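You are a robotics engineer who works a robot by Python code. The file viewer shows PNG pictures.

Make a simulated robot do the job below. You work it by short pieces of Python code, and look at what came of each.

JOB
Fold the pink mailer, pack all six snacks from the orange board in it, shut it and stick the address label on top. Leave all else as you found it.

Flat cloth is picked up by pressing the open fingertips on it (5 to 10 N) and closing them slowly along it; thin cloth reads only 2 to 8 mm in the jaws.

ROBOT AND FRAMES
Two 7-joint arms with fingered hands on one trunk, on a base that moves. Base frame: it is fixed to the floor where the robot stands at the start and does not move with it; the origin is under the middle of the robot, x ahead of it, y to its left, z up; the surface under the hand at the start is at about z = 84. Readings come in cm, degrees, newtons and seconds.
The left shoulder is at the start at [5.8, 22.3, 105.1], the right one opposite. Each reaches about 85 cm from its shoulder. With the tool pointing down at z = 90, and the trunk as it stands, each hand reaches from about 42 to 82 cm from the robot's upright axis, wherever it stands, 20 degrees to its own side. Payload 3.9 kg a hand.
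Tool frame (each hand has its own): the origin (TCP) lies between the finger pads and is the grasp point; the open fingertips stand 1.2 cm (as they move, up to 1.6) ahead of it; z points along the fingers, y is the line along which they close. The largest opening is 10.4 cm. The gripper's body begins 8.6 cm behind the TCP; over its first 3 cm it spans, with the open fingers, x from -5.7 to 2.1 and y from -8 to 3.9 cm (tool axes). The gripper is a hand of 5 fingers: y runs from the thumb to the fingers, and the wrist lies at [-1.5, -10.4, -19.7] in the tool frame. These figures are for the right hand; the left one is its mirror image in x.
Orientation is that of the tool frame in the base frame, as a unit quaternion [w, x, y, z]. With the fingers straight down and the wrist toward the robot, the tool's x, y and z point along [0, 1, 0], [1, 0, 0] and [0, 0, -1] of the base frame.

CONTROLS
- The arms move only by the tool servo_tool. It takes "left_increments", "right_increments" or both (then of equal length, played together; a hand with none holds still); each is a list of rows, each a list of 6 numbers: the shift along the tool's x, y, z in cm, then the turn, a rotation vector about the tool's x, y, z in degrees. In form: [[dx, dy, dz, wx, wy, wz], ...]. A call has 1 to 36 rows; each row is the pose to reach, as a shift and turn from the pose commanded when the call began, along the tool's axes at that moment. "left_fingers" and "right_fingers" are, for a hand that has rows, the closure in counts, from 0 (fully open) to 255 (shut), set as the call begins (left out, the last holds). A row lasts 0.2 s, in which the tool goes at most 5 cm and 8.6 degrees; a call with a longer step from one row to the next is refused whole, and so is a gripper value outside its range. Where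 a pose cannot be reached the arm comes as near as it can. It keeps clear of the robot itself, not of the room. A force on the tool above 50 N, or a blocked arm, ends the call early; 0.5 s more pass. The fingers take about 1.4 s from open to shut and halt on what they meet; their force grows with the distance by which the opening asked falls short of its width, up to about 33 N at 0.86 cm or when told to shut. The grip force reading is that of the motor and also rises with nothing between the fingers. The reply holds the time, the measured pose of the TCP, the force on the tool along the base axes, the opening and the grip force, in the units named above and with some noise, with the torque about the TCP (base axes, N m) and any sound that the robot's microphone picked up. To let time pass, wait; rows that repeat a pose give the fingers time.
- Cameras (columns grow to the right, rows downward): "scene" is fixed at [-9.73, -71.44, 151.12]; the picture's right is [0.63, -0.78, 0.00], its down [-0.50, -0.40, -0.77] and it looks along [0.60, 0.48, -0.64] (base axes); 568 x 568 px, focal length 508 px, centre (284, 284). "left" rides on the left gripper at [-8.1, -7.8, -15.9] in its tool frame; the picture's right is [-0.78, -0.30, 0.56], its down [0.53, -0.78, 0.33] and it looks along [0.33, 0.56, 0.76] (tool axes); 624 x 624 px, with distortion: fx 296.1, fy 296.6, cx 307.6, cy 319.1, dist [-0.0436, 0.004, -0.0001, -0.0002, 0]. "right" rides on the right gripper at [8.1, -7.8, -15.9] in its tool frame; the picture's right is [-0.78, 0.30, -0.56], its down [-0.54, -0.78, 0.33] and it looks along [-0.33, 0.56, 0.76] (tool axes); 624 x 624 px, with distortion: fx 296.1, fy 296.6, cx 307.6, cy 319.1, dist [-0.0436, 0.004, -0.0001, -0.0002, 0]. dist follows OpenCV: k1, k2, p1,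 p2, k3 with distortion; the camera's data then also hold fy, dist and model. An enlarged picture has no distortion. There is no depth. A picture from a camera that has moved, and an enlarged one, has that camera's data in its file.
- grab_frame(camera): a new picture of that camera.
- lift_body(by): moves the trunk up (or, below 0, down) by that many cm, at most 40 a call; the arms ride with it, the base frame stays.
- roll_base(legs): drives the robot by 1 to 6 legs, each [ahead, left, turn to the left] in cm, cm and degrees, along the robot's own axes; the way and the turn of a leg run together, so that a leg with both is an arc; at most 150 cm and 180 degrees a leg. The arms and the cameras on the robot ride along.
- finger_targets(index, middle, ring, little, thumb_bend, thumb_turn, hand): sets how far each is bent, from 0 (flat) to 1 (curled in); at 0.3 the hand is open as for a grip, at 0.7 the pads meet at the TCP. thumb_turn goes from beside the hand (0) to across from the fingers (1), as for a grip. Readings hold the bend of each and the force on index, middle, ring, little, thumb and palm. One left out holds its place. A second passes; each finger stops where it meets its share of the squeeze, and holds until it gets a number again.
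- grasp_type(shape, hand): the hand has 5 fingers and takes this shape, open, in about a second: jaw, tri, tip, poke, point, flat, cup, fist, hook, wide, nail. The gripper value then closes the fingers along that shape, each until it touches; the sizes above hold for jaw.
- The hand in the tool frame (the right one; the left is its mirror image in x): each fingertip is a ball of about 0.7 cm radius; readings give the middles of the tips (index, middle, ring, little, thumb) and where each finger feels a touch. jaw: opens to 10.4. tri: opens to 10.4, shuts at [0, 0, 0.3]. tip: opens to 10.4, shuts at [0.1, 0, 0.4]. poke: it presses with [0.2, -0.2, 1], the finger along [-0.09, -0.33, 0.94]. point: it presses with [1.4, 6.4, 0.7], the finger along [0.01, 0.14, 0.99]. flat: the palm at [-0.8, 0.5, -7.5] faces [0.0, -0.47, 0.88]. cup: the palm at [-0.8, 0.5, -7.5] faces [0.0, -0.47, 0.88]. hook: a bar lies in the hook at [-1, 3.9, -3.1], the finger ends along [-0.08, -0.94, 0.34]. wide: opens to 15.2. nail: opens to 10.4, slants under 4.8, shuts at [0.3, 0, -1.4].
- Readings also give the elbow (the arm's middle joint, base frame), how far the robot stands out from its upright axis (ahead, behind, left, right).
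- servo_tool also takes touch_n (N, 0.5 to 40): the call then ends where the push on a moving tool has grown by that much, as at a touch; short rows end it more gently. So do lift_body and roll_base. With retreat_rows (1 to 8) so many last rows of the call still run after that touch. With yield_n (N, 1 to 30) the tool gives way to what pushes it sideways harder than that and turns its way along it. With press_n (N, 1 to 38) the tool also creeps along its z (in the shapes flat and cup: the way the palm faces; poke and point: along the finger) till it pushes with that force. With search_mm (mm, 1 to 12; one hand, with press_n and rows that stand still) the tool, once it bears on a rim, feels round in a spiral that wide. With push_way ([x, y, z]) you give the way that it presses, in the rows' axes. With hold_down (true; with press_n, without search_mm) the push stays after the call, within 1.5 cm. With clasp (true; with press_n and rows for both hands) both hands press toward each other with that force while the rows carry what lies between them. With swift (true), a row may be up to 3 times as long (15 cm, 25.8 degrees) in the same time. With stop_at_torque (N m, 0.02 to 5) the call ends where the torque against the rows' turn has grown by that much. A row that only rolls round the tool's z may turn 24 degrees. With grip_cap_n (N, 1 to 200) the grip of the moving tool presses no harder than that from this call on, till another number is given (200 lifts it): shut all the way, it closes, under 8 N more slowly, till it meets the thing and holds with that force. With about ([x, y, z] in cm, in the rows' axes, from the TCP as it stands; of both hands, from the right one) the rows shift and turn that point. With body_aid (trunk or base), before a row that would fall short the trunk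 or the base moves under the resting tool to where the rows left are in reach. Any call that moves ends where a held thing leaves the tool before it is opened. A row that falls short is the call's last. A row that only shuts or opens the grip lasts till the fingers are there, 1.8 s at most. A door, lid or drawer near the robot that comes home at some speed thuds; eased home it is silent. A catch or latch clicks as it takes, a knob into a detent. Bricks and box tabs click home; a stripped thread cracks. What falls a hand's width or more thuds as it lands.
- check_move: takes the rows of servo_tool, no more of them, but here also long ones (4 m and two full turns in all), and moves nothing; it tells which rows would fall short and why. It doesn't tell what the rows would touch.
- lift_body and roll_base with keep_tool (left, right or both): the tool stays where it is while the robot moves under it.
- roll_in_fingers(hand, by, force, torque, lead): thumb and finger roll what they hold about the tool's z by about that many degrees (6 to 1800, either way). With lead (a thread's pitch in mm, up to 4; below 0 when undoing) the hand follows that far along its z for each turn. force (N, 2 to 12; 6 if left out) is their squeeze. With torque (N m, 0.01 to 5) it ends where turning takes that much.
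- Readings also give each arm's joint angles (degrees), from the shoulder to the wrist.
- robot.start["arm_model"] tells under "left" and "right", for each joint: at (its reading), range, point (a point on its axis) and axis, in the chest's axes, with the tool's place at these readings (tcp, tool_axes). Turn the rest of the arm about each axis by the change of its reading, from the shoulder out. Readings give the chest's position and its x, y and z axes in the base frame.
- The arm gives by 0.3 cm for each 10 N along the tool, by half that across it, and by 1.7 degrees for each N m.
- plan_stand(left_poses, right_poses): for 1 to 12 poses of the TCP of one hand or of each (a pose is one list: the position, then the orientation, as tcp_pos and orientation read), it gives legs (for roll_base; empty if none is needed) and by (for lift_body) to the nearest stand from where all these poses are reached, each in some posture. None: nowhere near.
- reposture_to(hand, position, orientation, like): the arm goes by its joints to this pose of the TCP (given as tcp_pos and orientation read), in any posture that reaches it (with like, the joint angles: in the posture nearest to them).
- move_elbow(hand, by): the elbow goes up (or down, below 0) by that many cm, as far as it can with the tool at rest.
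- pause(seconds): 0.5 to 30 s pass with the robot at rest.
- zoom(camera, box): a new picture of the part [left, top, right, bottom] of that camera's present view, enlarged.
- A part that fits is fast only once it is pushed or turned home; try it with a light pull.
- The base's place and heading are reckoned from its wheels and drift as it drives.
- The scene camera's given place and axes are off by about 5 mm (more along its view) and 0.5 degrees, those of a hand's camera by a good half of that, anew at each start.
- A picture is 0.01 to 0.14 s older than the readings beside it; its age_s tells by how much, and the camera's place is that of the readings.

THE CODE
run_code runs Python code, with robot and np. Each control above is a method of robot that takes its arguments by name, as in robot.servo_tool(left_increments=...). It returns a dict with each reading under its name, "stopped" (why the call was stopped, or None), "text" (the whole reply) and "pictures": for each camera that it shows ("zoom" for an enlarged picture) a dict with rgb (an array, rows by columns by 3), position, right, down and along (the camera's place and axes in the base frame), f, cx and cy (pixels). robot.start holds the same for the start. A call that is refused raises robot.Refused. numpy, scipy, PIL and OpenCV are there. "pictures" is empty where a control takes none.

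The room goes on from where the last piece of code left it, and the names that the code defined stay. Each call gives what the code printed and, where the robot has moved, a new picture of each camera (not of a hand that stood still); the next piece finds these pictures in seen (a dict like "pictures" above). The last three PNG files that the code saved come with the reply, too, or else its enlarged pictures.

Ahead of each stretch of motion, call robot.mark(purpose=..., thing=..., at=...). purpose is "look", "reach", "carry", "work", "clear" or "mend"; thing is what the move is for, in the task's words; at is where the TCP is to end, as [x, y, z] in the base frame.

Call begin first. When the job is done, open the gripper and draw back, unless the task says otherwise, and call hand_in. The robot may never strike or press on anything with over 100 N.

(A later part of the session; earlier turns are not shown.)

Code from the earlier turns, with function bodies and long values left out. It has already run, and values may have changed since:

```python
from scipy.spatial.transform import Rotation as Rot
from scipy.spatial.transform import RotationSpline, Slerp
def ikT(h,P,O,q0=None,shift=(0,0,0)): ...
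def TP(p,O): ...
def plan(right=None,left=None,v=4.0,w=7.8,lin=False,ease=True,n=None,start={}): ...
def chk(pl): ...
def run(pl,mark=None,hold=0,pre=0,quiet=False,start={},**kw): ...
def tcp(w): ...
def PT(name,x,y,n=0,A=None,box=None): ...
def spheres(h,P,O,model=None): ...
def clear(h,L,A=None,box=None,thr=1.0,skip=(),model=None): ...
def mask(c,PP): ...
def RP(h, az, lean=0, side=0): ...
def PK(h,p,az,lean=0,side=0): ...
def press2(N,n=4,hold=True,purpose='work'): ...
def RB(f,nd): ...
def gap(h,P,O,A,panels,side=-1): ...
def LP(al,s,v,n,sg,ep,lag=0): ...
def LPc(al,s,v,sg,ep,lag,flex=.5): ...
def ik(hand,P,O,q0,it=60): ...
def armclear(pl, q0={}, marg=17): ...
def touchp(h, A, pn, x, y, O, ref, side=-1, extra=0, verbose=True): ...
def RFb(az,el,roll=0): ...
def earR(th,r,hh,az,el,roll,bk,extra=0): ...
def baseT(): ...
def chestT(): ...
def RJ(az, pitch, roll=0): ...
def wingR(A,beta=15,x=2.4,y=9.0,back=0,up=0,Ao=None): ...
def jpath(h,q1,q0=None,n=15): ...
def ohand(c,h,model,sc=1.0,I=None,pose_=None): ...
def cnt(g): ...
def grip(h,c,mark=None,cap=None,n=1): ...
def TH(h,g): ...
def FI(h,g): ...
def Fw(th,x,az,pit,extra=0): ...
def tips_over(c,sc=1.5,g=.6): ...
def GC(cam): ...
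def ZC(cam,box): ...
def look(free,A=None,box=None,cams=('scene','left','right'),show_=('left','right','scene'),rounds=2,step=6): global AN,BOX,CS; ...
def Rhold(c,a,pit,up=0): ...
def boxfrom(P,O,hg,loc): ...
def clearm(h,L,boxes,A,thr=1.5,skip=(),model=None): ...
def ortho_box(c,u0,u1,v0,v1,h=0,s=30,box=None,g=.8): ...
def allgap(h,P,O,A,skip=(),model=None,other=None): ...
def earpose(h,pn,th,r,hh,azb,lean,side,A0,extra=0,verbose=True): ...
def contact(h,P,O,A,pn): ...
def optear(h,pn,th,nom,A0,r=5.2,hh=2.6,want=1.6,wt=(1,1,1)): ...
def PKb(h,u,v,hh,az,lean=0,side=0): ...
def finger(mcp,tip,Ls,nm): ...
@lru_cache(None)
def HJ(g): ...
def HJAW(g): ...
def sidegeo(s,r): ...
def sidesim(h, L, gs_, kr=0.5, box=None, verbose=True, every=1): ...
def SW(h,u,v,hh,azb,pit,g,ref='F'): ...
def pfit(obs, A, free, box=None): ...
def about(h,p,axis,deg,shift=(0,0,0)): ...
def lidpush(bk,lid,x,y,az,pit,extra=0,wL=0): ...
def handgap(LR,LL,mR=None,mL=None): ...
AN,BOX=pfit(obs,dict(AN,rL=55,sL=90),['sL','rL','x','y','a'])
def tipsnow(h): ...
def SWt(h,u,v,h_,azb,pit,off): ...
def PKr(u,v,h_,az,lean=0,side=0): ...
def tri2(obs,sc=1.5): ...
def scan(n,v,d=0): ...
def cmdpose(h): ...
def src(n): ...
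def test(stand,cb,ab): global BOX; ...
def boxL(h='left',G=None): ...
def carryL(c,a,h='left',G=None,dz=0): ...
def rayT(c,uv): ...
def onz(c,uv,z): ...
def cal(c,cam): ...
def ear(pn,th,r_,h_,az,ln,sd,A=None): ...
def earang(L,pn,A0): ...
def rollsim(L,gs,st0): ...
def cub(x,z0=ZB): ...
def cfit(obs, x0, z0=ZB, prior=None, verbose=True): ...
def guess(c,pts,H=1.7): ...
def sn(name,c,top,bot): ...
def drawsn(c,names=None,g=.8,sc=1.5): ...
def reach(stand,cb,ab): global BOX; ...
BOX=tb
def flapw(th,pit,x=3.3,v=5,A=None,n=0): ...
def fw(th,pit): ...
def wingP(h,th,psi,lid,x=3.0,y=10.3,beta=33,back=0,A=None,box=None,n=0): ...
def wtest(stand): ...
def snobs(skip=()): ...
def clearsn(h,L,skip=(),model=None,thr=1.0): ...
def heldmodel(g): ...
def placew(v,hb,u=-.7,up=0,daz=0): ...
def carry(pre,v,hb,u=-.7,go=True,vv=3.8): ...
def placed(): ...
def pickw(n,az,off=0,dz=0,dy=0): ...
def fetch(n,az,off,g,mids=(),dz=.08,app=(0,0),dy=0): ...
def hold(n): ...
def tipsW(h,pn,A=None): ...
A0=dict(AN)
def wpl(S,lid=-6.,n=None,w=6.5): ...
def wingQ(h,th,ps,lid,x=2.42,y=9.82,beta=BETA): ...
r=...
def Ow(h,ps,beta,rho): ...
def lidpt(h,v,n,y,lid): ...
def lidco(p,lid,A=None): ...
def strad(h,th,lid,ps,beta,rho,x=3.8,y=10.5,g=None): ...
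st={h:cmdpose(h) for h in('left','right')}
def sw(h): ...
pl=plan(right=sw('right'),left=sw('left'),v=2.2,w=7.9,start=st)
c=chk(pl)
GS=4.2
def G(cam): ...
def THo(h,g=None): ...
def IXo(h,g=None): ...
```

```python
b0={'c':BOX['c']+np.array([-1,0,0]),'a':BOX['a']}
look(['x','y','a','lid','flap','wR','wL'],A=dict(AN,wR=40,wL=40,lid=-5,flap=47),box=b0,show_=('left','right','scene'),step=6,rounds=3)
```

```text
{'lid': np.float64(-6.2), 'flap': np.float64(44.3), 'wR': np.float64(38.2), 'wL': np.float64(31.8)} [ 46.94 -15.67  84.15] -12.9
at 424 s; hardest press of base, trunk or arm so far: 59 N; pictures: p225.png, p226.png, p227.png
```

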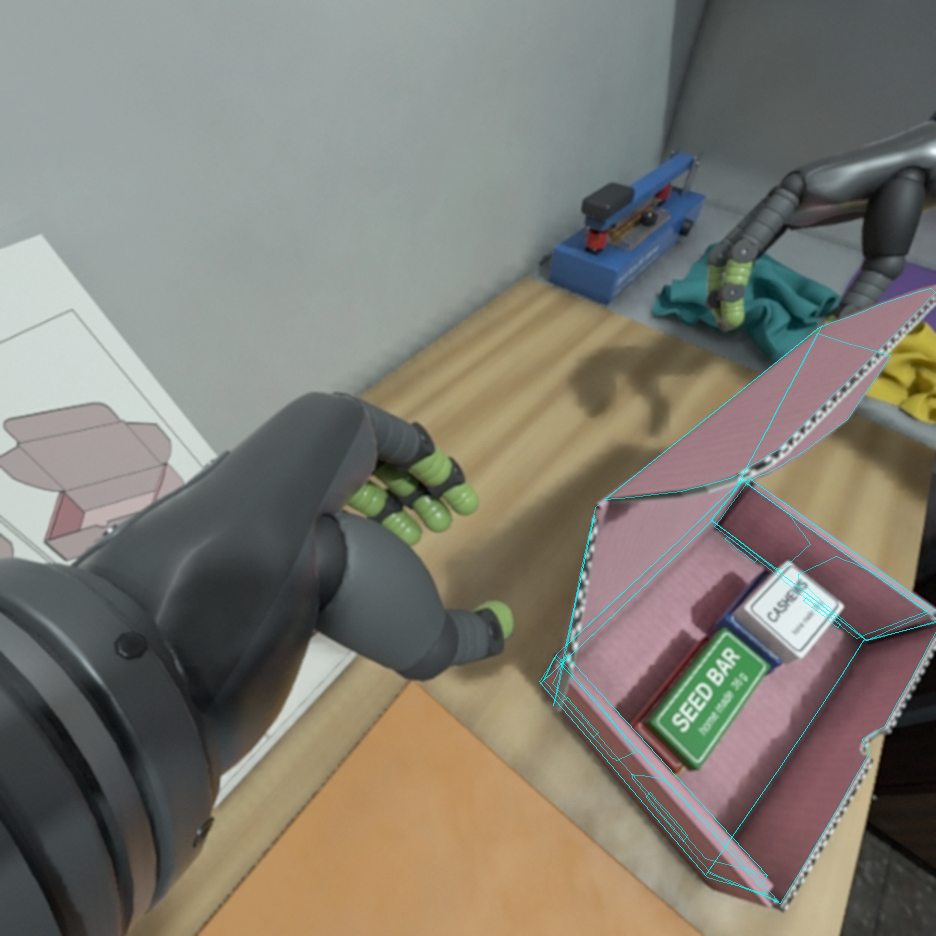

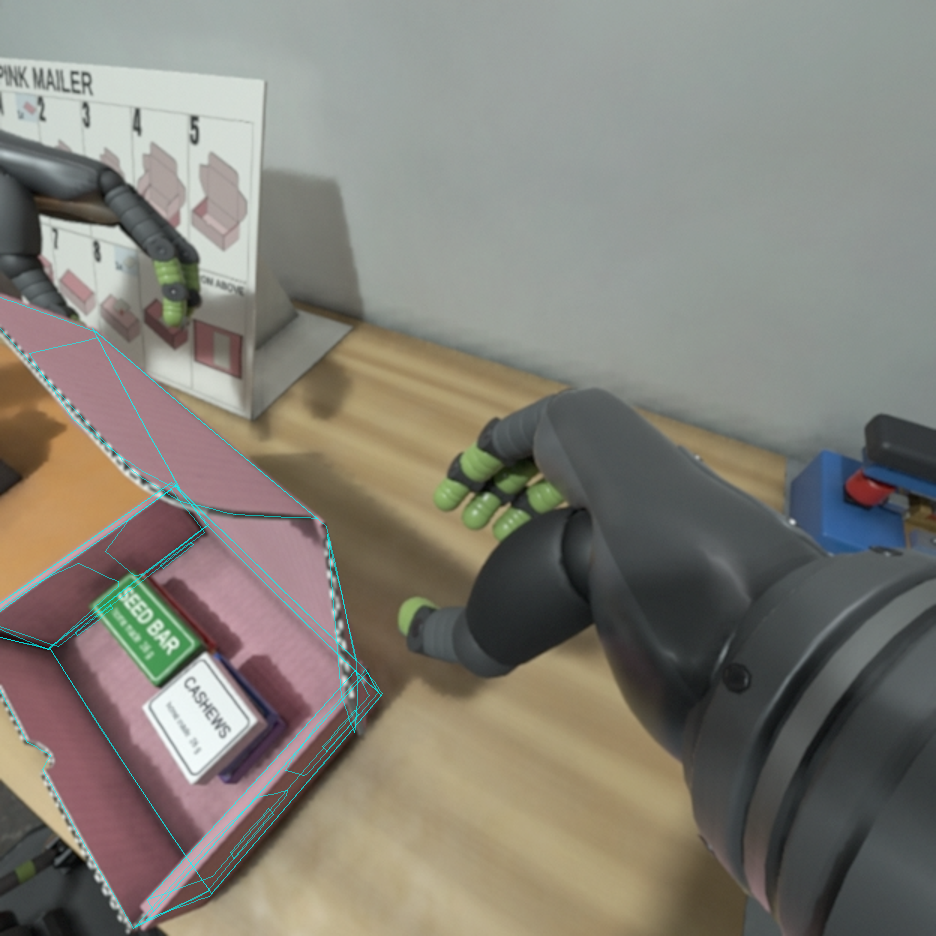

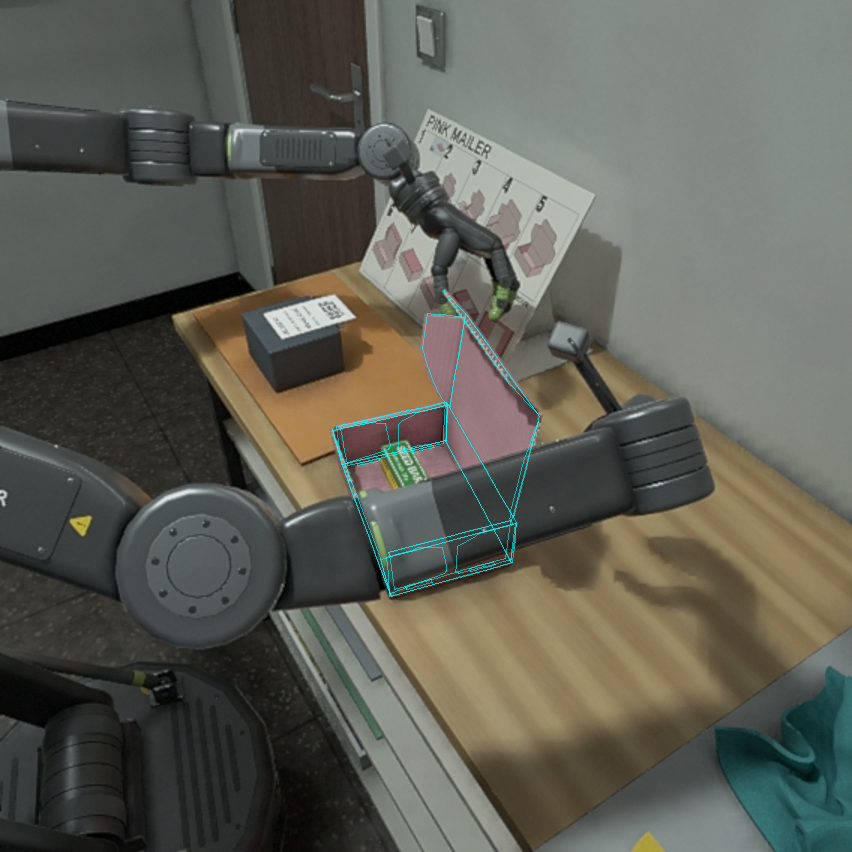

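```python
A0=dict(AN)
def THo(h,g=None): return np.array([0.06 if h=='right' else -.01,-2.9,.27])
def IXo(h,g=None): return np.array([.55 if h=='right' else -.6,2.76,.4])
st={h:cmdpose(h) for h in('left','right')}
def pw(h): return [strad(h,th,l,ps,54,1,x=x,y=10.4) for th,l,ps,x in[(30,-6.2,-21,4.6),(45,-6.4,-22,4.4),(62,-6.8,-23,4.15),(80,-7.2,-24,3.9),(98,-7.5,-24,3.7)]]
pl=plan(right=pw('right'),left=pw('left'),v=.85,start=st);c=chk(pl)
A=dict(A0,wL=96,wR=96,lid=-7.5)
for h in pl: clear(h,pl[h][-1:],A,BOX,.8,model=HJAW(GS)); print(lidco(pl[h][-1][0]+pl[h][-1][1]@IXo(h),-7.5).round(2))
if 'every row' in c['text']:
    r=run(pl,('work','pink mailer'),start=st,hold=1)
    look(['x','y','a','lid','flap'],A=dict(AN,wR=93,wL=93,lid=-7),show_=('left','right','scene'),step=4)
    print(tipsW('left','wL'));print(tipsW('right','wR'))
```

```text
10 rows: every row is in reach
right clear<0.8: {'ttip/wR': (-0.0, 0), 'itip/lid': (0.2, 0), 'td/wR': (0.6, 0)}
[-7.67 -1.08 11.47]
left clear<0.8: {'ttip/wL': (-0.1, 0), 'itip/lid': (0.2, 0), 'td/wL': (0.6, 0)}
[ 7.6  -1.04 11.53]
t 426.4 stopped: None []
right tcpT [ 52.62 -26.61 101.77] indexT [ 55.23 -25.43 101.8 ] F_T [-0.39 -5.32  1.  ] ff [0.0, 0.0, 0.0, 0.0, 5.1, 0.0] gap 4.25 
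   q [56.0, 34.0, -37.1, 62.5, 88.9, -69.6, -4.5] elbowT [ 14.47 -38.35 112.06]
left tcpT [ 56.67  -8.26 101.73] indexT [ 58.4  -10.48 101.77] F_T [-0.79  3.53 -0.2 ] ff [0.1, 0.0, 0.0, 0.0, 3.4, 0.0] gap 4.37 
   q [70.2, 23.5, -71.4, 67.5, 90.6, -45.8, 20.5] elbowT [ 36.16  31.57 116.28]
  | left_touch: [-, -, -, -, [-0.22, -3.5, 1.12]]
  | right_touch: [-, -, -, -, [0.03, -3.39, 1.08]]
  | left joints allow a turn about the tool's z of: [50.0, -100.0]
  | right joints allow a turn about the tool's z of: [120.0, -40.0]
  | hardest press of base, trunk or arm so far: 59 N
  | stops so far: 2
{'lid': np.float64(9.9), 'flap': np.float64(45.6)} [ 45.6  -15.65  84.15] -13.0
[[-5.42, -10.55, 2.42], [-6.05, -9.47, 1.14], [-6.68, -8.86, -0.21], [-7.73, -8.8, -1.78], [-0.45, -10.83, -0.77]]
[[-5.66, 10.55, 2.99], [-6.19, 9.45, 1.85], [-6.84, 8.83, 0.42], [-7.78, 8.83, -1.11], [-0.71, 10.7, -0.39]]
at 426 s; hardest press of base, trunk or arm so far: 59 N; pictures: scene, right, left, p228.png, p229.png, p230.png
```

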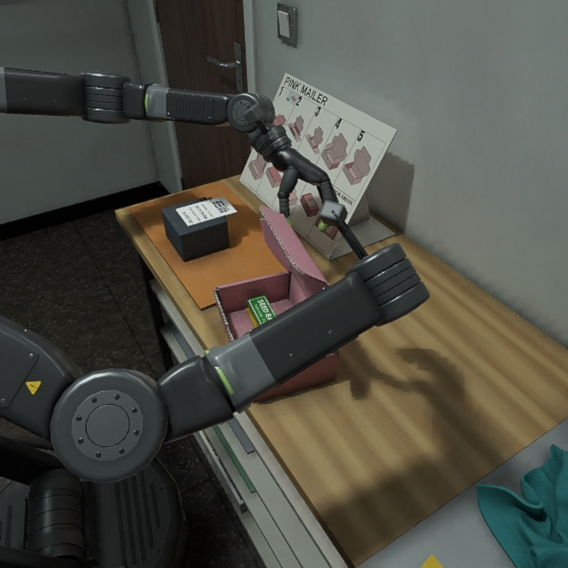

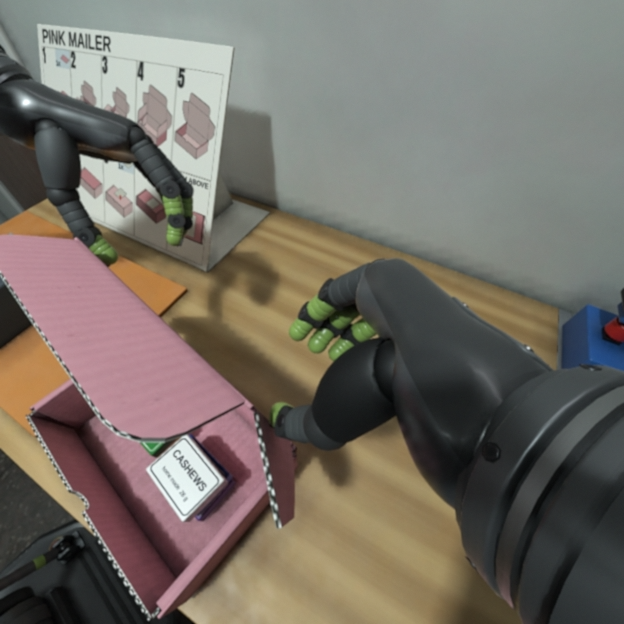

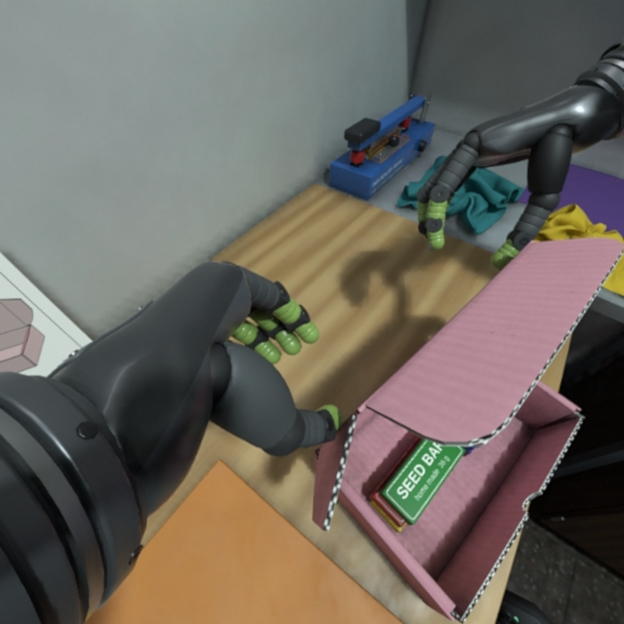

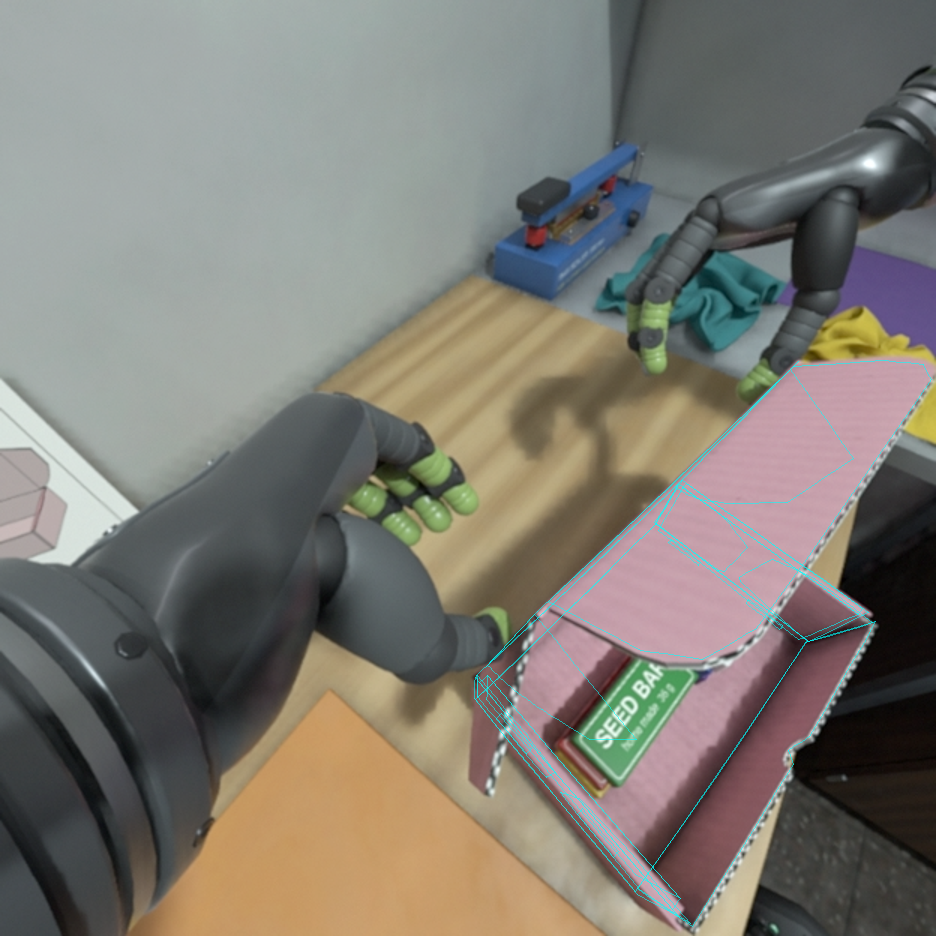

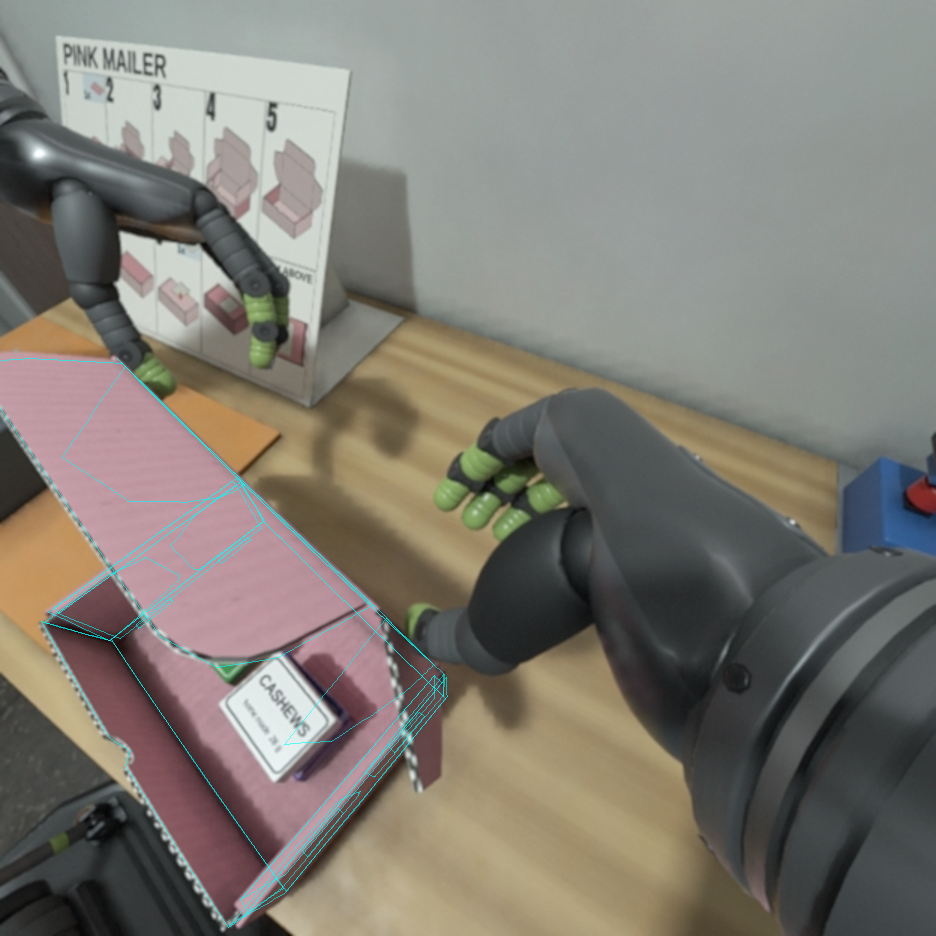

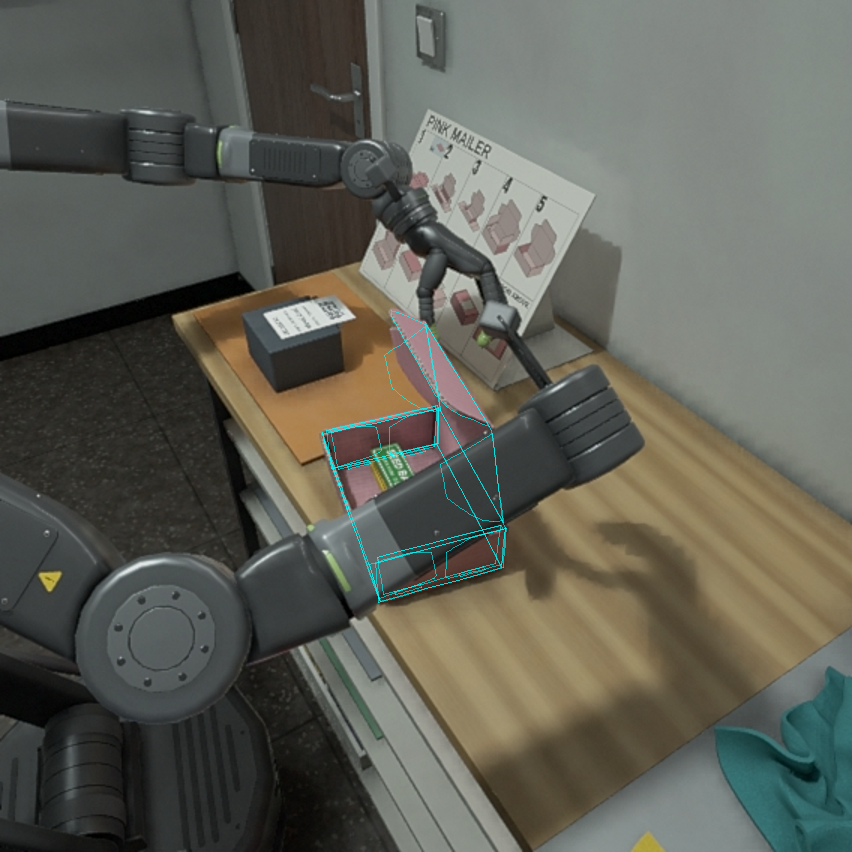

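```python
look(['x','y','a','lid','flap','wL','wR'],A=dict(AN,wR=45,wL=45),show_=(),step=5)
A0=dict(AN)
def ipos(h,g):
    c=[x for x in HJAW(g) if x[0]=='itip'][0][1];return np.array(c,float)*np.array([1 if h=='right' else -1,1,1])
def padw(h,th,lid,ps,beta,rho,g,x=3.8,y=10.5,n=-.85,A=None):
    pn='wR' if h=='right' else 'wL';sg=1 if h=='right' else -1
    return (PT(pn,x,sg*y,n,dict(A or A0,lid=lid,**{pn:th})),Ow(h,ps,beta,rho),ipos(h,g))
import itertools
res=[]
for ps,beta,g,rho0,rho1 in itertools.product((20,30),(30,45,60),(5,7.5,10),(0,),(0,20,35)):
    q={h:None for h in('left','right')};worst=(9,'');emax=0;hg=99
    for th,lid,rho in[(35,-6,rho0),(94,-6,rho0),(94,25,rho0+(rho1-rho0)*.45),(94,45,rho0+(rho1-rho0)*.72),(94,65,rho1)]:
        A=dict(A0,wL=th,wR=th,lid=lid,flap=45);m=[x for x in HJAW(g) if x[0] not in('itip',)]
        W={h:tcp(padw(h,th,lid,ps,beta,rho,g)) for h in q}
        gg=allgap('right',*W['right'],A,model=m)
        if gg[0]<worst[0] and not(th==35 and gg[1].endswith('wR') and gg[0]>0):worst=(gg[0],gg[1],lid)
    for h in q: q[h],e,el,wr=ikT(h,*W[h],None);emax=max(emax,e)
    print(ps,beta,g,rho1,'gap %.1f'%worst[0],worst[1:],'e%.1f'%emax,q['left'].round(0),q['right'].round(0))
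```

```text
{'lid': np.float64(9.9), 'flap': np.float64(45.7), 'wL': np.float64(49.8), 'wR': np.float64(37.4)} [ 45.63 -15.6   84.15] -13.0
20 30 5 0 gap -0.5 ('mtip/sR', 65) e0.0 [ 11.  28. -48. 113.  -8. -39. 109.] [ -9.  45. -14. 112.  50. -21.  60.]
20 30 5 20 gap -0.5 ('mtip/sR', 65) e0.0 [ -7.  11. -28. 103. -14.  -8.  82.] [-14.  25.  -1. 102. 108. -21. -25.]
20 30 5 35 gap -0.5 ('mtip/sR', 65) e0.0 [ -7.   7. -25.  91.   1.  16.  58.] [-11.  10.  10.  90. 125. -40. -59.]
20 30 7.5 0 gap -0.5 ('mtip/sR', 65) e0.0 [ 10.  28. -48. 114. -10. -40. 110.] [-11.  45. -13. 114.  48. -21.  61.]
20 30 7.5 20 gap -0.5 ('mtip/sR', 65) e0.0 [ -9.  10. -28. 104. -17.  -7.  83.] [-16.  22.   1. 103. 107. -22. -26.]
20 30 7.5 35 gap -0.5 ('mtip/sR', 65) e0.0 [ -8.   7. -25.  91.  -1.  17.  58.] [-12.   9.  10.  90. 125. -41. -61.]
20 30 10 0 gap -0.5 ('mtip/sR', 65) e0.0 [  8.  27. -49. 116. -13. -41. 111.] [-14.  44. -12. 116.  46. -21.  62.]
20 30 10 20 gap -0.5 ('mtip/sR', 65) e0.0 [-11.   9. -28. 104. -19.  -7.  83.] [-18.  21.   1. 104. 108. -23. -28.]
20 30 10 35 gap -0.5 ('mtip/sR', 65) e0.0 [ -9.   6. -25.  90.  -2.  18.  58.] [-13.   8.  11.  90. 126. -42. -63.]
20 45 5 0 gap -0.2 ('mtip/sR', 65) e0.0 [ 30.  32. -65. 116.  -2. -61. 114.] [ -2.  50. -20. 118.  30. -38.  76.]
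20 45 5 20 gap -0.2 ('mtip/sR', 65) e0.0 [  4.  21. -45. 111. -33. -37. 103.] [-15.  32.  -8. 112.  34. -16.  45.]
20 45 5 35 gap -0.2 ('mtip/sR', 65) e0.0 [-13.  -1. -21. 101. -43.  -2.  83.] [-10.  42. -25. 103.  67.  17.  14.]
20 45 7.5 0 gap -0.2 ('mtip/sR', 65) e0.0 [ 29.  32. -66. 118.  -4. -62. 115.] [ -4.  50. -19. 120.  28. -39.  78.]
20 45 7.5 20 gap -0.2 ('mtip/sR', 65) e0.0 [  2.  20. -45. 111. -36. -37. 104.] [-17.  32.  -8. 114.  33. -16.  45.]
20 45 7.5 35 gap -0.2 ('mtip/sR', 65) e0.0 [-15.  -3. -20. 101. -45.   1.  83.] [-12.  42. -25. 103.  65.  18.  14.]
20 45 10 0 gap -0.2 ('mtip/sR', 65) e0.0 [ 28.  31. -67. 119.  -6. -64. 115.] [ -7.  49. -18. 122.  27. -39.  79.]
20 45 10 20 gap -0.2 ('mtip/sR', 65) e0.0 [  0.  20. -46. 112. -38. -37. 105.] [-19.  31.  -7. 115.  32. -15.  45.]
20 45 10 35 gap -0.2 ('mtip/sR', 65) e0.0 [-17.  -5. -18. 100. -48.   3.  83.] [-13.  41. -26. 103.  64.  19.  14.]
20 60 5 0 gap 0.1 ('mtip/sR', 65) e0.0 [ 47.  29. -78. 115.   9. -78. 113.] [ 12.  52. -32. 122.  24. -57.  81.]
20 60 5 20 gap 0.1 ('mtip/sR', 65) e0.0 [ 23.  26. -67. 114. -28. -67. 107.] [-12.  33. -12. 120.   5. -36.  64.]
20 60 5 35 gap 0.1 ('mtip/sR', 65) e0.0 [  4.  17. -50. 107. -57. -45. 109.] [-18.  19.  -4. 113.  12. -12.  40.]
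20 60 7.5 0 gap 0.1 ('mtip/sR', 65) e0.0 [ 46.  28. -79. 117.   7. -80. 114.] [ 10.  53. -32. 124.  22. -58.  83.]
20 60 7.5 20 gap 0.1 ('mtip/sR', 65) e0.0 [ 22.  25. -68. 114. -29. -68. 108.] [-14.  32. -12. 121.   3. -35.  64.]
20 60 7.5 35 gap 0.1 ('mtip/sR', 65) e0.0 [  2.  16. -51. 106. -60. -45. 110.] [-20.  18.  -4. 113.  11. -10.  40.]
20 60 10 0 gap 0.1 ('mtip/sR', 65) e0.0 [ 45.  28. -79. 119.   6. -82. 115.] [  8.  53. -32. 126.  20. -58.  84.]
20 60 10 20 gap 0.1 ('mtip/sR', 65) e0.0 [ 21.  25. -68. 115. -31. -68. 108.] [-16.  31. -12. 122.   2. -34.  64.]
20 60 10 35 gap 0.1 ('mtip/sR', 65) e0.0 [  0.  16. -51. 106. -63. -45. 111.] [-21.  17.  -4. 113.  11.  -9.  39.]
30 30 5 0 gap -0.6 ('mtip/sR', 65) e0.0 [  8.  22. -49. 113. -23. -49. 119.] [-13.  33.  -8. 116.  27. -29.  73.]
30 30 5 20 gap -0.6 ('mtip/sR', 65) e0.0 [-13.  -3. -21. 102. -35.  -6.  92.] [-15.  34. -16. 105.  64.   7.  28.]
30 30 5 35 gap -0.6 ('mtip/sR', 65) e0.0 [-12.  -7. -16.  89. -13.  21.  63.] [-12.  -0.  15.  92. 124. -38. -61.]
30 30 7.5 0 gap -0.6 ('mtip/sR', 65) e0.0 [  7.  21. -50. 115. -25. -50. 119.] [-15.  32.  -8. 118.  25. -29.  74.]
30 30 7.5 20 gap -0.6 ('mtip/sR', 65) e0.0 [-15.  -4. -21. 102. -38.  -4.  93.] [-16.  33. -16. 106.  62.   7.  29.]
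30 30 7.5 35 gap -0.6 ('mtip/sR', 65) e0.0 [-13.  -8. -16.  88. -15.  22.  63.] [-13.  -2.  15.  92. 124. -39. -63.]
30 30 10 0 gap -0.6 ('mtip/sR', 65) e0.0 [  6.  21. -51. 115. -27. -51. 120.] [-17.  31.  -7. 120.  23. -29.  74.]
30 30 10 20 gap -0.6 ('mtip/sR', 65) e0.0 [-17.  -6. -20. 102. -40.  -3.  93.] [-18.  32. -15. 107.  59.   8.  30.]
30 30 10 35 gap -0.6 ('mtip/sR', 65) e0.0 [-14.  -9. -15.  87. -16.  24.  63.] [-14.  -3.  15.  92. 125. -40. -65.]
30 45 5 0 gap -0.3 ('mtip/sR', 65) e0.0 [ 29.  26. -67. 116. -11. -72. 121.] [ -4.  42. -18. 122.  14. -47.  87.]
30 45 5 20 gap -0.3 ('mtip/sR', 65) e0.0 [  2.  15. -46. 109. -46. -44. 115.] [-17.  20.  -4. 115.  17. -20.  55.]
30 45 5 35 gap -0.3 ('mtip/sR', 65) e0.0 [-18. -22.  -7.  98. -65.  11.  93.] [-17.  23. -10. 104.  43.   8.  27.]
30 45 7.5 0 gap -0.3 ('mtip/sR', 65) e0.0 [ 28.  26. -68. 117. -12. -74. 122.] [ -6.  41. -18. 124.  13. -48.  88.]
30 45 7.5 20 gap -0.3 ('mtip/sR', 65) e0.0 [  0.  15. -47. 109. -49. -45. 116.] [-19.  19.  -4. 116.  15. -19.  55.]
30 45 7.5 35 gap -0.3 ('mtip/sR', 65) e0.0 [-20. -22.  -8.  98. -56.  11.  83.] [-18.  22. -10. 104.  42.   9.  27.]
30 45 10 0 gap -0.3 ('mtip/sR', 65) e0.0 [ 27.  25. -69. 118. -14. -75. 122.] [ -8.  40. -18. 126.  11. -49.  88.]
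30 45 10 20 gap -0.3 ('mtip/sR', 65) e0.0 [ -1.  14. -48. 109. -51. -45. 117.] [-21.  18.  -4. 117.  14. -18.  55.]
30 45 10 35 gap -0.3 ('mtip/sR', 65) e0.0 [-21. -22.  -9.  97. -47.  12.  74.] [-20.  21. -11. 104.  41.  11.  27.]
30 60 5 0 gap 0.0 ('mtip/sR', 65) e0.0 [ 46.  23. -78. 114.   5. -88. 121.] [ 11.  47. -33. 124.  13. -67.  91.]
30 60 5 20 gap -0.0 ('mtip/sR', 65) e0.0 [ 23.  21. -68. 112. -33. -76. 115.] [-13.  25. -12. 122.  -8. -41.  74.]
30 60 5 35 gap -0.0 ('mtip/sR', 65) e0.0 [  4.  13. -53. 104. -64. -53. 118.] [-19.   8.  -1. 114.  -1. -13.  49.]
30 60 7.5 0 gap 0.0 ('mtip/sR', 65) e0.0 [ 45.  22. -79. 115.   3. -90. 121.] [ 10.  47. -33. 126.  11. -68.  92.]
30 60 7.5 20 gap -0.0 ('mtip/sR', 65) e0.0 [ 22.  20. -69. 112. -35. -76. 115.] [-15.  23. -12. 123. -10. -40.  74.]
30 60 7.5 35 gap -0.0 ('mtip/sR', 65) e0.0 [  3.  12. -53. 103. -66. -54. 119.] [-21.   6.  -2. 114.  -2. -11.  49.]
30 60 10 0 gap 0.0 ('mtip/sR', 65) e0.0 [ 44.  21. -80. 116.   2. -92. 122.] [  8.  46. -34. 128.  10. -70.  93.]
30 60 10 20 gap -0.0 ('mtip/sR', 65) e0.0 [ 21.  19. -70. 112. -37. -77. 115.] [-17.  22. -13. 124. -12. -39.  74.]
30 60 10 35 gap -0.0 ('mtip/sR', 65) e0.0 [  1.  11. -54. 102. -69. -54. 121.] [-22.   5.  -2. 113.  -2. -10.  48.]
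at 426 s; hardest press of base, trunk or arm so far: 59 N; pictures: none, as the robot has not moved
```

```python
for ps,beta,g,rho0,rho1 in itertools.product((18,28),(50,62),(7,8.5,10),(0,),(0,12)):
    worst=(9,'');w2=(9,'')
    for th,lid,rho in[(60,-6,rho0),(94,-6,rho0),(94,10,rho0),(94,25,rho0+(rho1-rho0)*.45),(94,35,rho0+(rho1-rho0)*.6),(94,45,rho0+(rho1-rho0)*.72),(94,55,rho0+(rho1-rho0)*.86),(94,65,rho1)]:
        A=dict(A0,wL=th,wR=th,lid=lid,flap=45);m=[x for x in HJAW(g) if x[0] not in('itip',)]
        W={h:tcp(padw(h,th,lid,ps,beta,rho,g,3.3,11.1)) for h in q}
        gg=allgap('right',*W['right'],A,model=m,skip=('sR','rR','wR','eBR','eFR'))
        if gg[0]<worst[0]:worst=(gg[0],gg[1],lid)
        gg=allgap('right',*W['right'],A,model=m)
        if gg[0]<w2[0]:w2=(gg[0],gg[1],lid,th)
    P,O=W['right'];tt=[c for n,c,r in spheres('right',P,O,HJAW(g)) if n=='ttip'][0]
    print(ps,beta,g,rho1,'gap %.1f'%worst[0],worst[1:],'%.1f'%w2[0],w2[1:],'thumb',lidco(tt,65).round(1),end=' ');handgap([W['right']],[W['left']],m,m)
```

```text
18 50 7 0 gap 1.8 ('idip/lid', 65) 0.3 ('mtip/sR', 65, 94) thumb [-8.6  7.3 18.3] hand-hand gap (15.6, 'ttip', 'ttip', 0)
18 50 7 12 gap 1.9 ('idip/lid', 65) 0.3 ('mtip/sR', 65, 94) thumb [-8.6  8.7 17.3] hand-hand gap (15.6, 'ttip', 'ttip', 0)
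18 50 8.5 0 gap 1.8 ('idip/lid', 65) 0.3 ('mtip/sR', 65, 94) thumb [-8.1  8.  19.5] hand-hand gap (14.7, 'ttip', 'ttip', 0)
18 50 8.5 12 gap 1.9 ('idip/lid', 65) 0.3 ('mtip/sR', 65, 94) thumb [-8.1  9.6 18.4] hand-hand gap (14.7, 'ttip', 'ttip', 0)
18 50 10 0 gap 1.9 ('idip/lid', 65) 0.3 ('mtip/sR', 65, 94) thumb [-7.6  8.6 20.8] hand-hand gap (13.8, 'ttip', 'ttip', 0)
18 50 10 12 gap 2.1 ('idip/lid', 65) 0.3 ('mtip/sR', 65, 94) thumb [-7.6 10.5 19.5] hand-hand gap (13.8, 'ttip', 'ttip', 0)
18 62 7 0 gap 1.4 ('imid/lid', 65) 0.7 ('mtip/sR', 65, 94) thumb [-8.6  7.2 18.3] hand-hand gap (10.1, 'cam', 'cam', 0)
18 62 7 12 gap 1.5 ('imid/lid', 65) 0.6 ('mtip/sR', 65, 94) thumb [-8.6  8.6 17.4] hand-hand gap (10.1, 'cam', 'cam', 0)
18 62 8.5 0 gap 1.3 ('imid/lid', 65) 0.7 ('mtip/sR', 65, 94) thumb [-8.1  7.9 19.6] hand-hand gap (9.7, 'cam', 'cam', 0)
18 62 8.5 12 gap 1.5 ('imid/lid', 65) 0.6 ('mtip/sR', 65, 94) thumb [-8.1  9.5 18.5] hand-hand gap (9.7, 'cam', 'cam', 0)
18 62 10 0 gap 1.3 ('ipip/lid', 65) 0.7 ('mtip/sR', 65, 94) thumb [-7.7  8.5 20.9] hand-hand gap (9.2, 'cam', 'cam', 0)
18 62 10 12 gap 1.5 ('ipip/lid', 65) 0.6 ('mtip/sR', 65, 94) thumb [-7.7 10.4 19.6] hand-hand gap (9.2, 'cam', 'cam', 0)
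28 50 7 0 gap 1.4 ('tip2/flap', 65) 0.2 ('mtip/sR', 65, 94) thumb [-7.2  7.1 17.8] hand-hand gap (12.8, 'ttip', 'ttip', 0)
28 50 7 12 gap 2.0 ('idip/lid', 65) 0.2 ('mtip/sR', 65, 94) thumb [-7.2  8.4 16.9] hand-hand gap (12.8, 'ttip', 'ttip', 0)
28 50 8.5 0 gap 1.9 ('idip/lid', 65) 0.2 ('mtip/sR', 65, 94) thumb [-6.5  7.7 19. ] hand-hand gap (11.4, 'ttip', 'ttip', 0)
28 50 8.5 12 gap 2.0 ('idip/lid', 65) 0.2 ('mtip/sR', 65, 94) thumb [-6.5  9.3 17.9] hand-hand gap (11.4, 'ttip', 'ttip', 0)
28 50 10 0 gap 1.9 ('imid/lid', 65) 0.2 ('mtip/sR', 65, 94) thumb [-5.8  8.3 20.2] hand-hand gap (10.0, 'ttip', 'ttip', 0)
28 50 10 12 gap 2.1 ('idip/lid', 65) 0.2 ('mtip/sR', 65, 94) thumb [-5.8 10.1 19. ] hand-hand gap (10.0, 'ttip', 'ttip', 0)
28 62 7 0 gap 1.1 ('tip2/flap', 65) 0.6 ('mtip/sR', 65, 94) thumb [-7.2  7.  17.9] hand-hand gap (5.9, 'cam', 'cam', 0)
28 62 7 12 gap 1.6 ('imid/lid', 65) 0.5 ('mtip/sR', 65, 94) thumb [-7.2  8.3 17. ] hand-hand gap (5.9, 'cam', 'cam', 0)
28 62 8.5 0 gap 1.4 ('imid/lid', 65) 0.6 ('mtip/sR', 65, 94) thumb [-6.5  7.6 19.1] hand-hand gap (5.2, 'cam', 'cam', 0)
28 62 8.5 12 gap 1.5 ('ipip/lid', 65) 0.5 ('mtip/sR', 65, 94) thumb [-6.5  9.2 18. ] hand-hand gap (5.2, 'cam', 'cam', 0)
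28 62 10 0 gap 1.1 ('ipip/lid', 65) 0.6 ('mtip/sR', 65, 94) thumb [-5.8  8.2 20.3] hand-hand gap (4.5, 'cam', 'cam', 0)
28 62 10 12 gap 1.5 ('ipip/lid', 65) 0.5 ('mtip/sR', 65, 94) thumb [-5.8 10.  19.1] hand-hand gap (4.5, 'cam', 'cam', 0)
at 426 s; hardest press of base, trunk or arm so far: 59 N; pictures: none, as the robot has not moved
```

```python
GS=8.0;PS=25;BE=57
A0=dict(AN,lid=-6.2,wL=42,wR=40)
st={h:cmdpose(h) for h in('left','right')}
def tpos(h,g):
    c=[x for x in HJAW(g) if x[0]=='ttip'][0][1];return np.array(c,float)*np.array([1 if h=='right' else -1,1,1])
for h in st: print(lidco(st[h][0]+st[h][1]@THo(h),-6.2).round(1),lidco(st[h][0]+st[h][1]@tpos(h,GS),-6.2).round(1))
def sw(h): 
    W=[TP(*tcp((lidpt(h,v,n,y,-6.2),Ow(h,ps,be,0),tpos(h,GS)))) for v,n,y,ps,be in[(14.6,1.9,11.6,-16,54),(15.3,4.6,13.2,-2,55),(13.4,8.0,12.0,14,56)]]
    return W+[TP(*tcp(padw(h,28,-6.2,PS,BE,0,GS,4.3,10.7)))]
pl=plan(right=sw('right'),left=sw('left'),v=2.2,w=7,start=st);c=chk(pl)
for w,l in((35,-6.2),(45,-6.2),(52,-6.2),(45,-2)):
    A=dict(A0,lid=l,wL=w,wR=w)
    clear('left',pl['left'][1:],A,BOX,.9,model=HJAW(GS))
handgap(pl['right'],pl['left'],HJAW(GS),HJAW(GS));armclear(pl)
print([lidco(P+O@tpos('left',GS),-6.2).round(1).tolist() for P,O in pl['left']])
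print([lidco(P+O@ipos('left',GS),-6.2).round(1).tolist() for P,O in pl['left']])
```

```text
[10.6  2.3 10.7] [11.3  4.  10.4]
[-10.1   2.3  10.7] [-11.    4.   10.4]
10 rows: every row is in reach
left clear<0.9: {'ttip/wL': (-0.5, 0), 'td/wL': (-0.2, 0), 'tip2/wL': (0.6, 0), 'itip/wL': (0.6, 8)}
left clear<0.9: {'ttip/wL': (0.2, 0), 'td/wL': (0.5, 0)}
left clear<0.9: {'ttip/wL': (0.7, 0)}
left clear<0.9: {'ttip/wL': (0.8, 0)}
hand-hand gap (14.3, 'itip', 'itip', 0)
right arm gap (12.9, 'cabinet', 9, np.float64(0.0)) elbow z [112, 113, 113, 112, 112, 112, 112, 111, 111, 110] q [ 37.  53. -39. 110.  39. -62.  80.] err 0.0
left arm gap (9.9, 'sign2', 1, np.float64(1.0)) elbow z [116, 116, 117, 118, 119, 118, 117, 116, 116, 115] q [ 68.  31. -80. 107.  28. -73. 115.] err 0.0
[[12.2, 3.2, 10.6], [13.6, 2.0, 11.1], [15.0, 2.2, 11.9], [15.4, 3.6, 12.9], [15.1, 4.9, 13.1], [14.4, 6.3, 12.7], [13.5, 7.9, 12.1], [12.2, 9.1, 10.9], [11.3, 9.7, 9.8], [10.8, 9.9, 9.2]]
[[8.0, -5.2, 12.2], [9.9, -6.5, 12.7], [12.2, -6.7, 13.4], [13.8, -5.5, 14.5], [14.5, -4.4, 14.7], [14.9, -3.0, 14.3], [15.1, -1.3, 13.6], [14.9, 0.2, 12.4], [14.5, 0.9, 11.3], [14.2, 1.3, 10.7]]
at 426 s; hardest press of base, trunk or arm so far: 59 N; pictures: scene
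```

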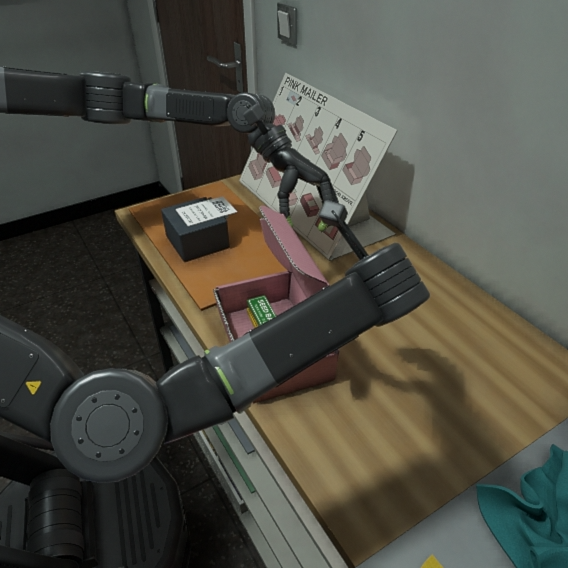

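```python
pl=plan(right=sw('right'),left=sw('left'),v=2.2,w=7,start=st,ease=False,n=9)
for h in pl:
    (Pa,Oa),(Pb,Ob)=pl[h][-2],pl[h][-1];pl[h].insert(-1,(Pa*.3+Pb*.7,Slerp([0,1],Rot.from_matrix([Oa,Ob]))(.7).as_matrix()))
c=chk(pl)
if 'every row' in c['text']:
    r=run(pl,('mend','pink mailer'),start=st,left_fingers=cnt(GS),right_fingers=cnt(GS))
    look(['x','y','a','lid','flap','wL','wR'],A=dict(A0),show_=('left','right','scene'),step=5,rounds=3)
    print(tipsW('left','wL'));print(tipsW('right','wR'));print(r['left_fingertips'],r['right_fingertips'],ipos('right',GS))
```

```text
10 rows: every row is in reach
t 429.0 stopped: None []
right tcpT [ 45.61 -28.84 101.19] indexT [ 49.83 -31.19 101.17] F_T [ 0.98 -0.4   0.4 ] ff [0.0, 0.1, 0.0, 0.1, 0.1, 0.0] gap 7.85 
   q [38.1, 53.1, -39.3, 110.8, 39.4, -62.5, 80.8] elbowT [  2.79 -44.03 110.67]
left tcpT [ 51.58  -3.72 101.45] indexT [ 56.3   -3.48 101.43] F_T [0.47 0.48 0.1 ] ff [0.1, 0.0, 0.1, 0.0, 0.1, 0.0] gap 8.15 
   q [67.9, 31.5, -79.4, 107.2, 27.9, -72.4, 114.9] elbowT [ 34.94  36.31 115.44]
  | left joints allow a turn about the tool's z of: [360.0, -100.0]
  | right joints allow a turn about the tool's z of: [120.0, -40.0]
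  | hardest press of base, trunk or arm so far: 59 N
  | stops so far: 2
{'lid': np.float64(-0.8), 'flap': np.float64(48.4), 'wL': np.float64(31.8), 'wR': np.float64(35.6)} [ 45.32 -15.28  84.15] -13.1
[[3.25, -10.9, -2.24], [4.56, -9.91, -2.54], [6.18, -9.4, -2.82], [8.22, -9.71, -2.72], [4.98, -10.18, 7.08]]
[[3.46, 10.64, -2.74], [4.86, 9.78, -3.08], [6.49, 9.09, -3.4], [8.53, 9.38, -3.72], [5.76, 9.99, 6.54]]
[[-0.58, 4.67, 0.42], [1.08, 4.76, 0.48], [2.73, 4.82, -0.03], [4.2, 4.49, -1.43], [0.07, -4.82, 0.34]] [[0.63, 4.77, 0.45], [-1.04, 4.81, 0.36], [-2.81, 4.8, 0.0], [-4.35, 4.75, -1.4], [0.04, -4.79, 0.32]] [0.6  4.62 0.35]
at 429 s; hardest press of base, trunk or arm so far: 59 N; pictures: scene, right, left, p231.png, p232.png, p233.png
```

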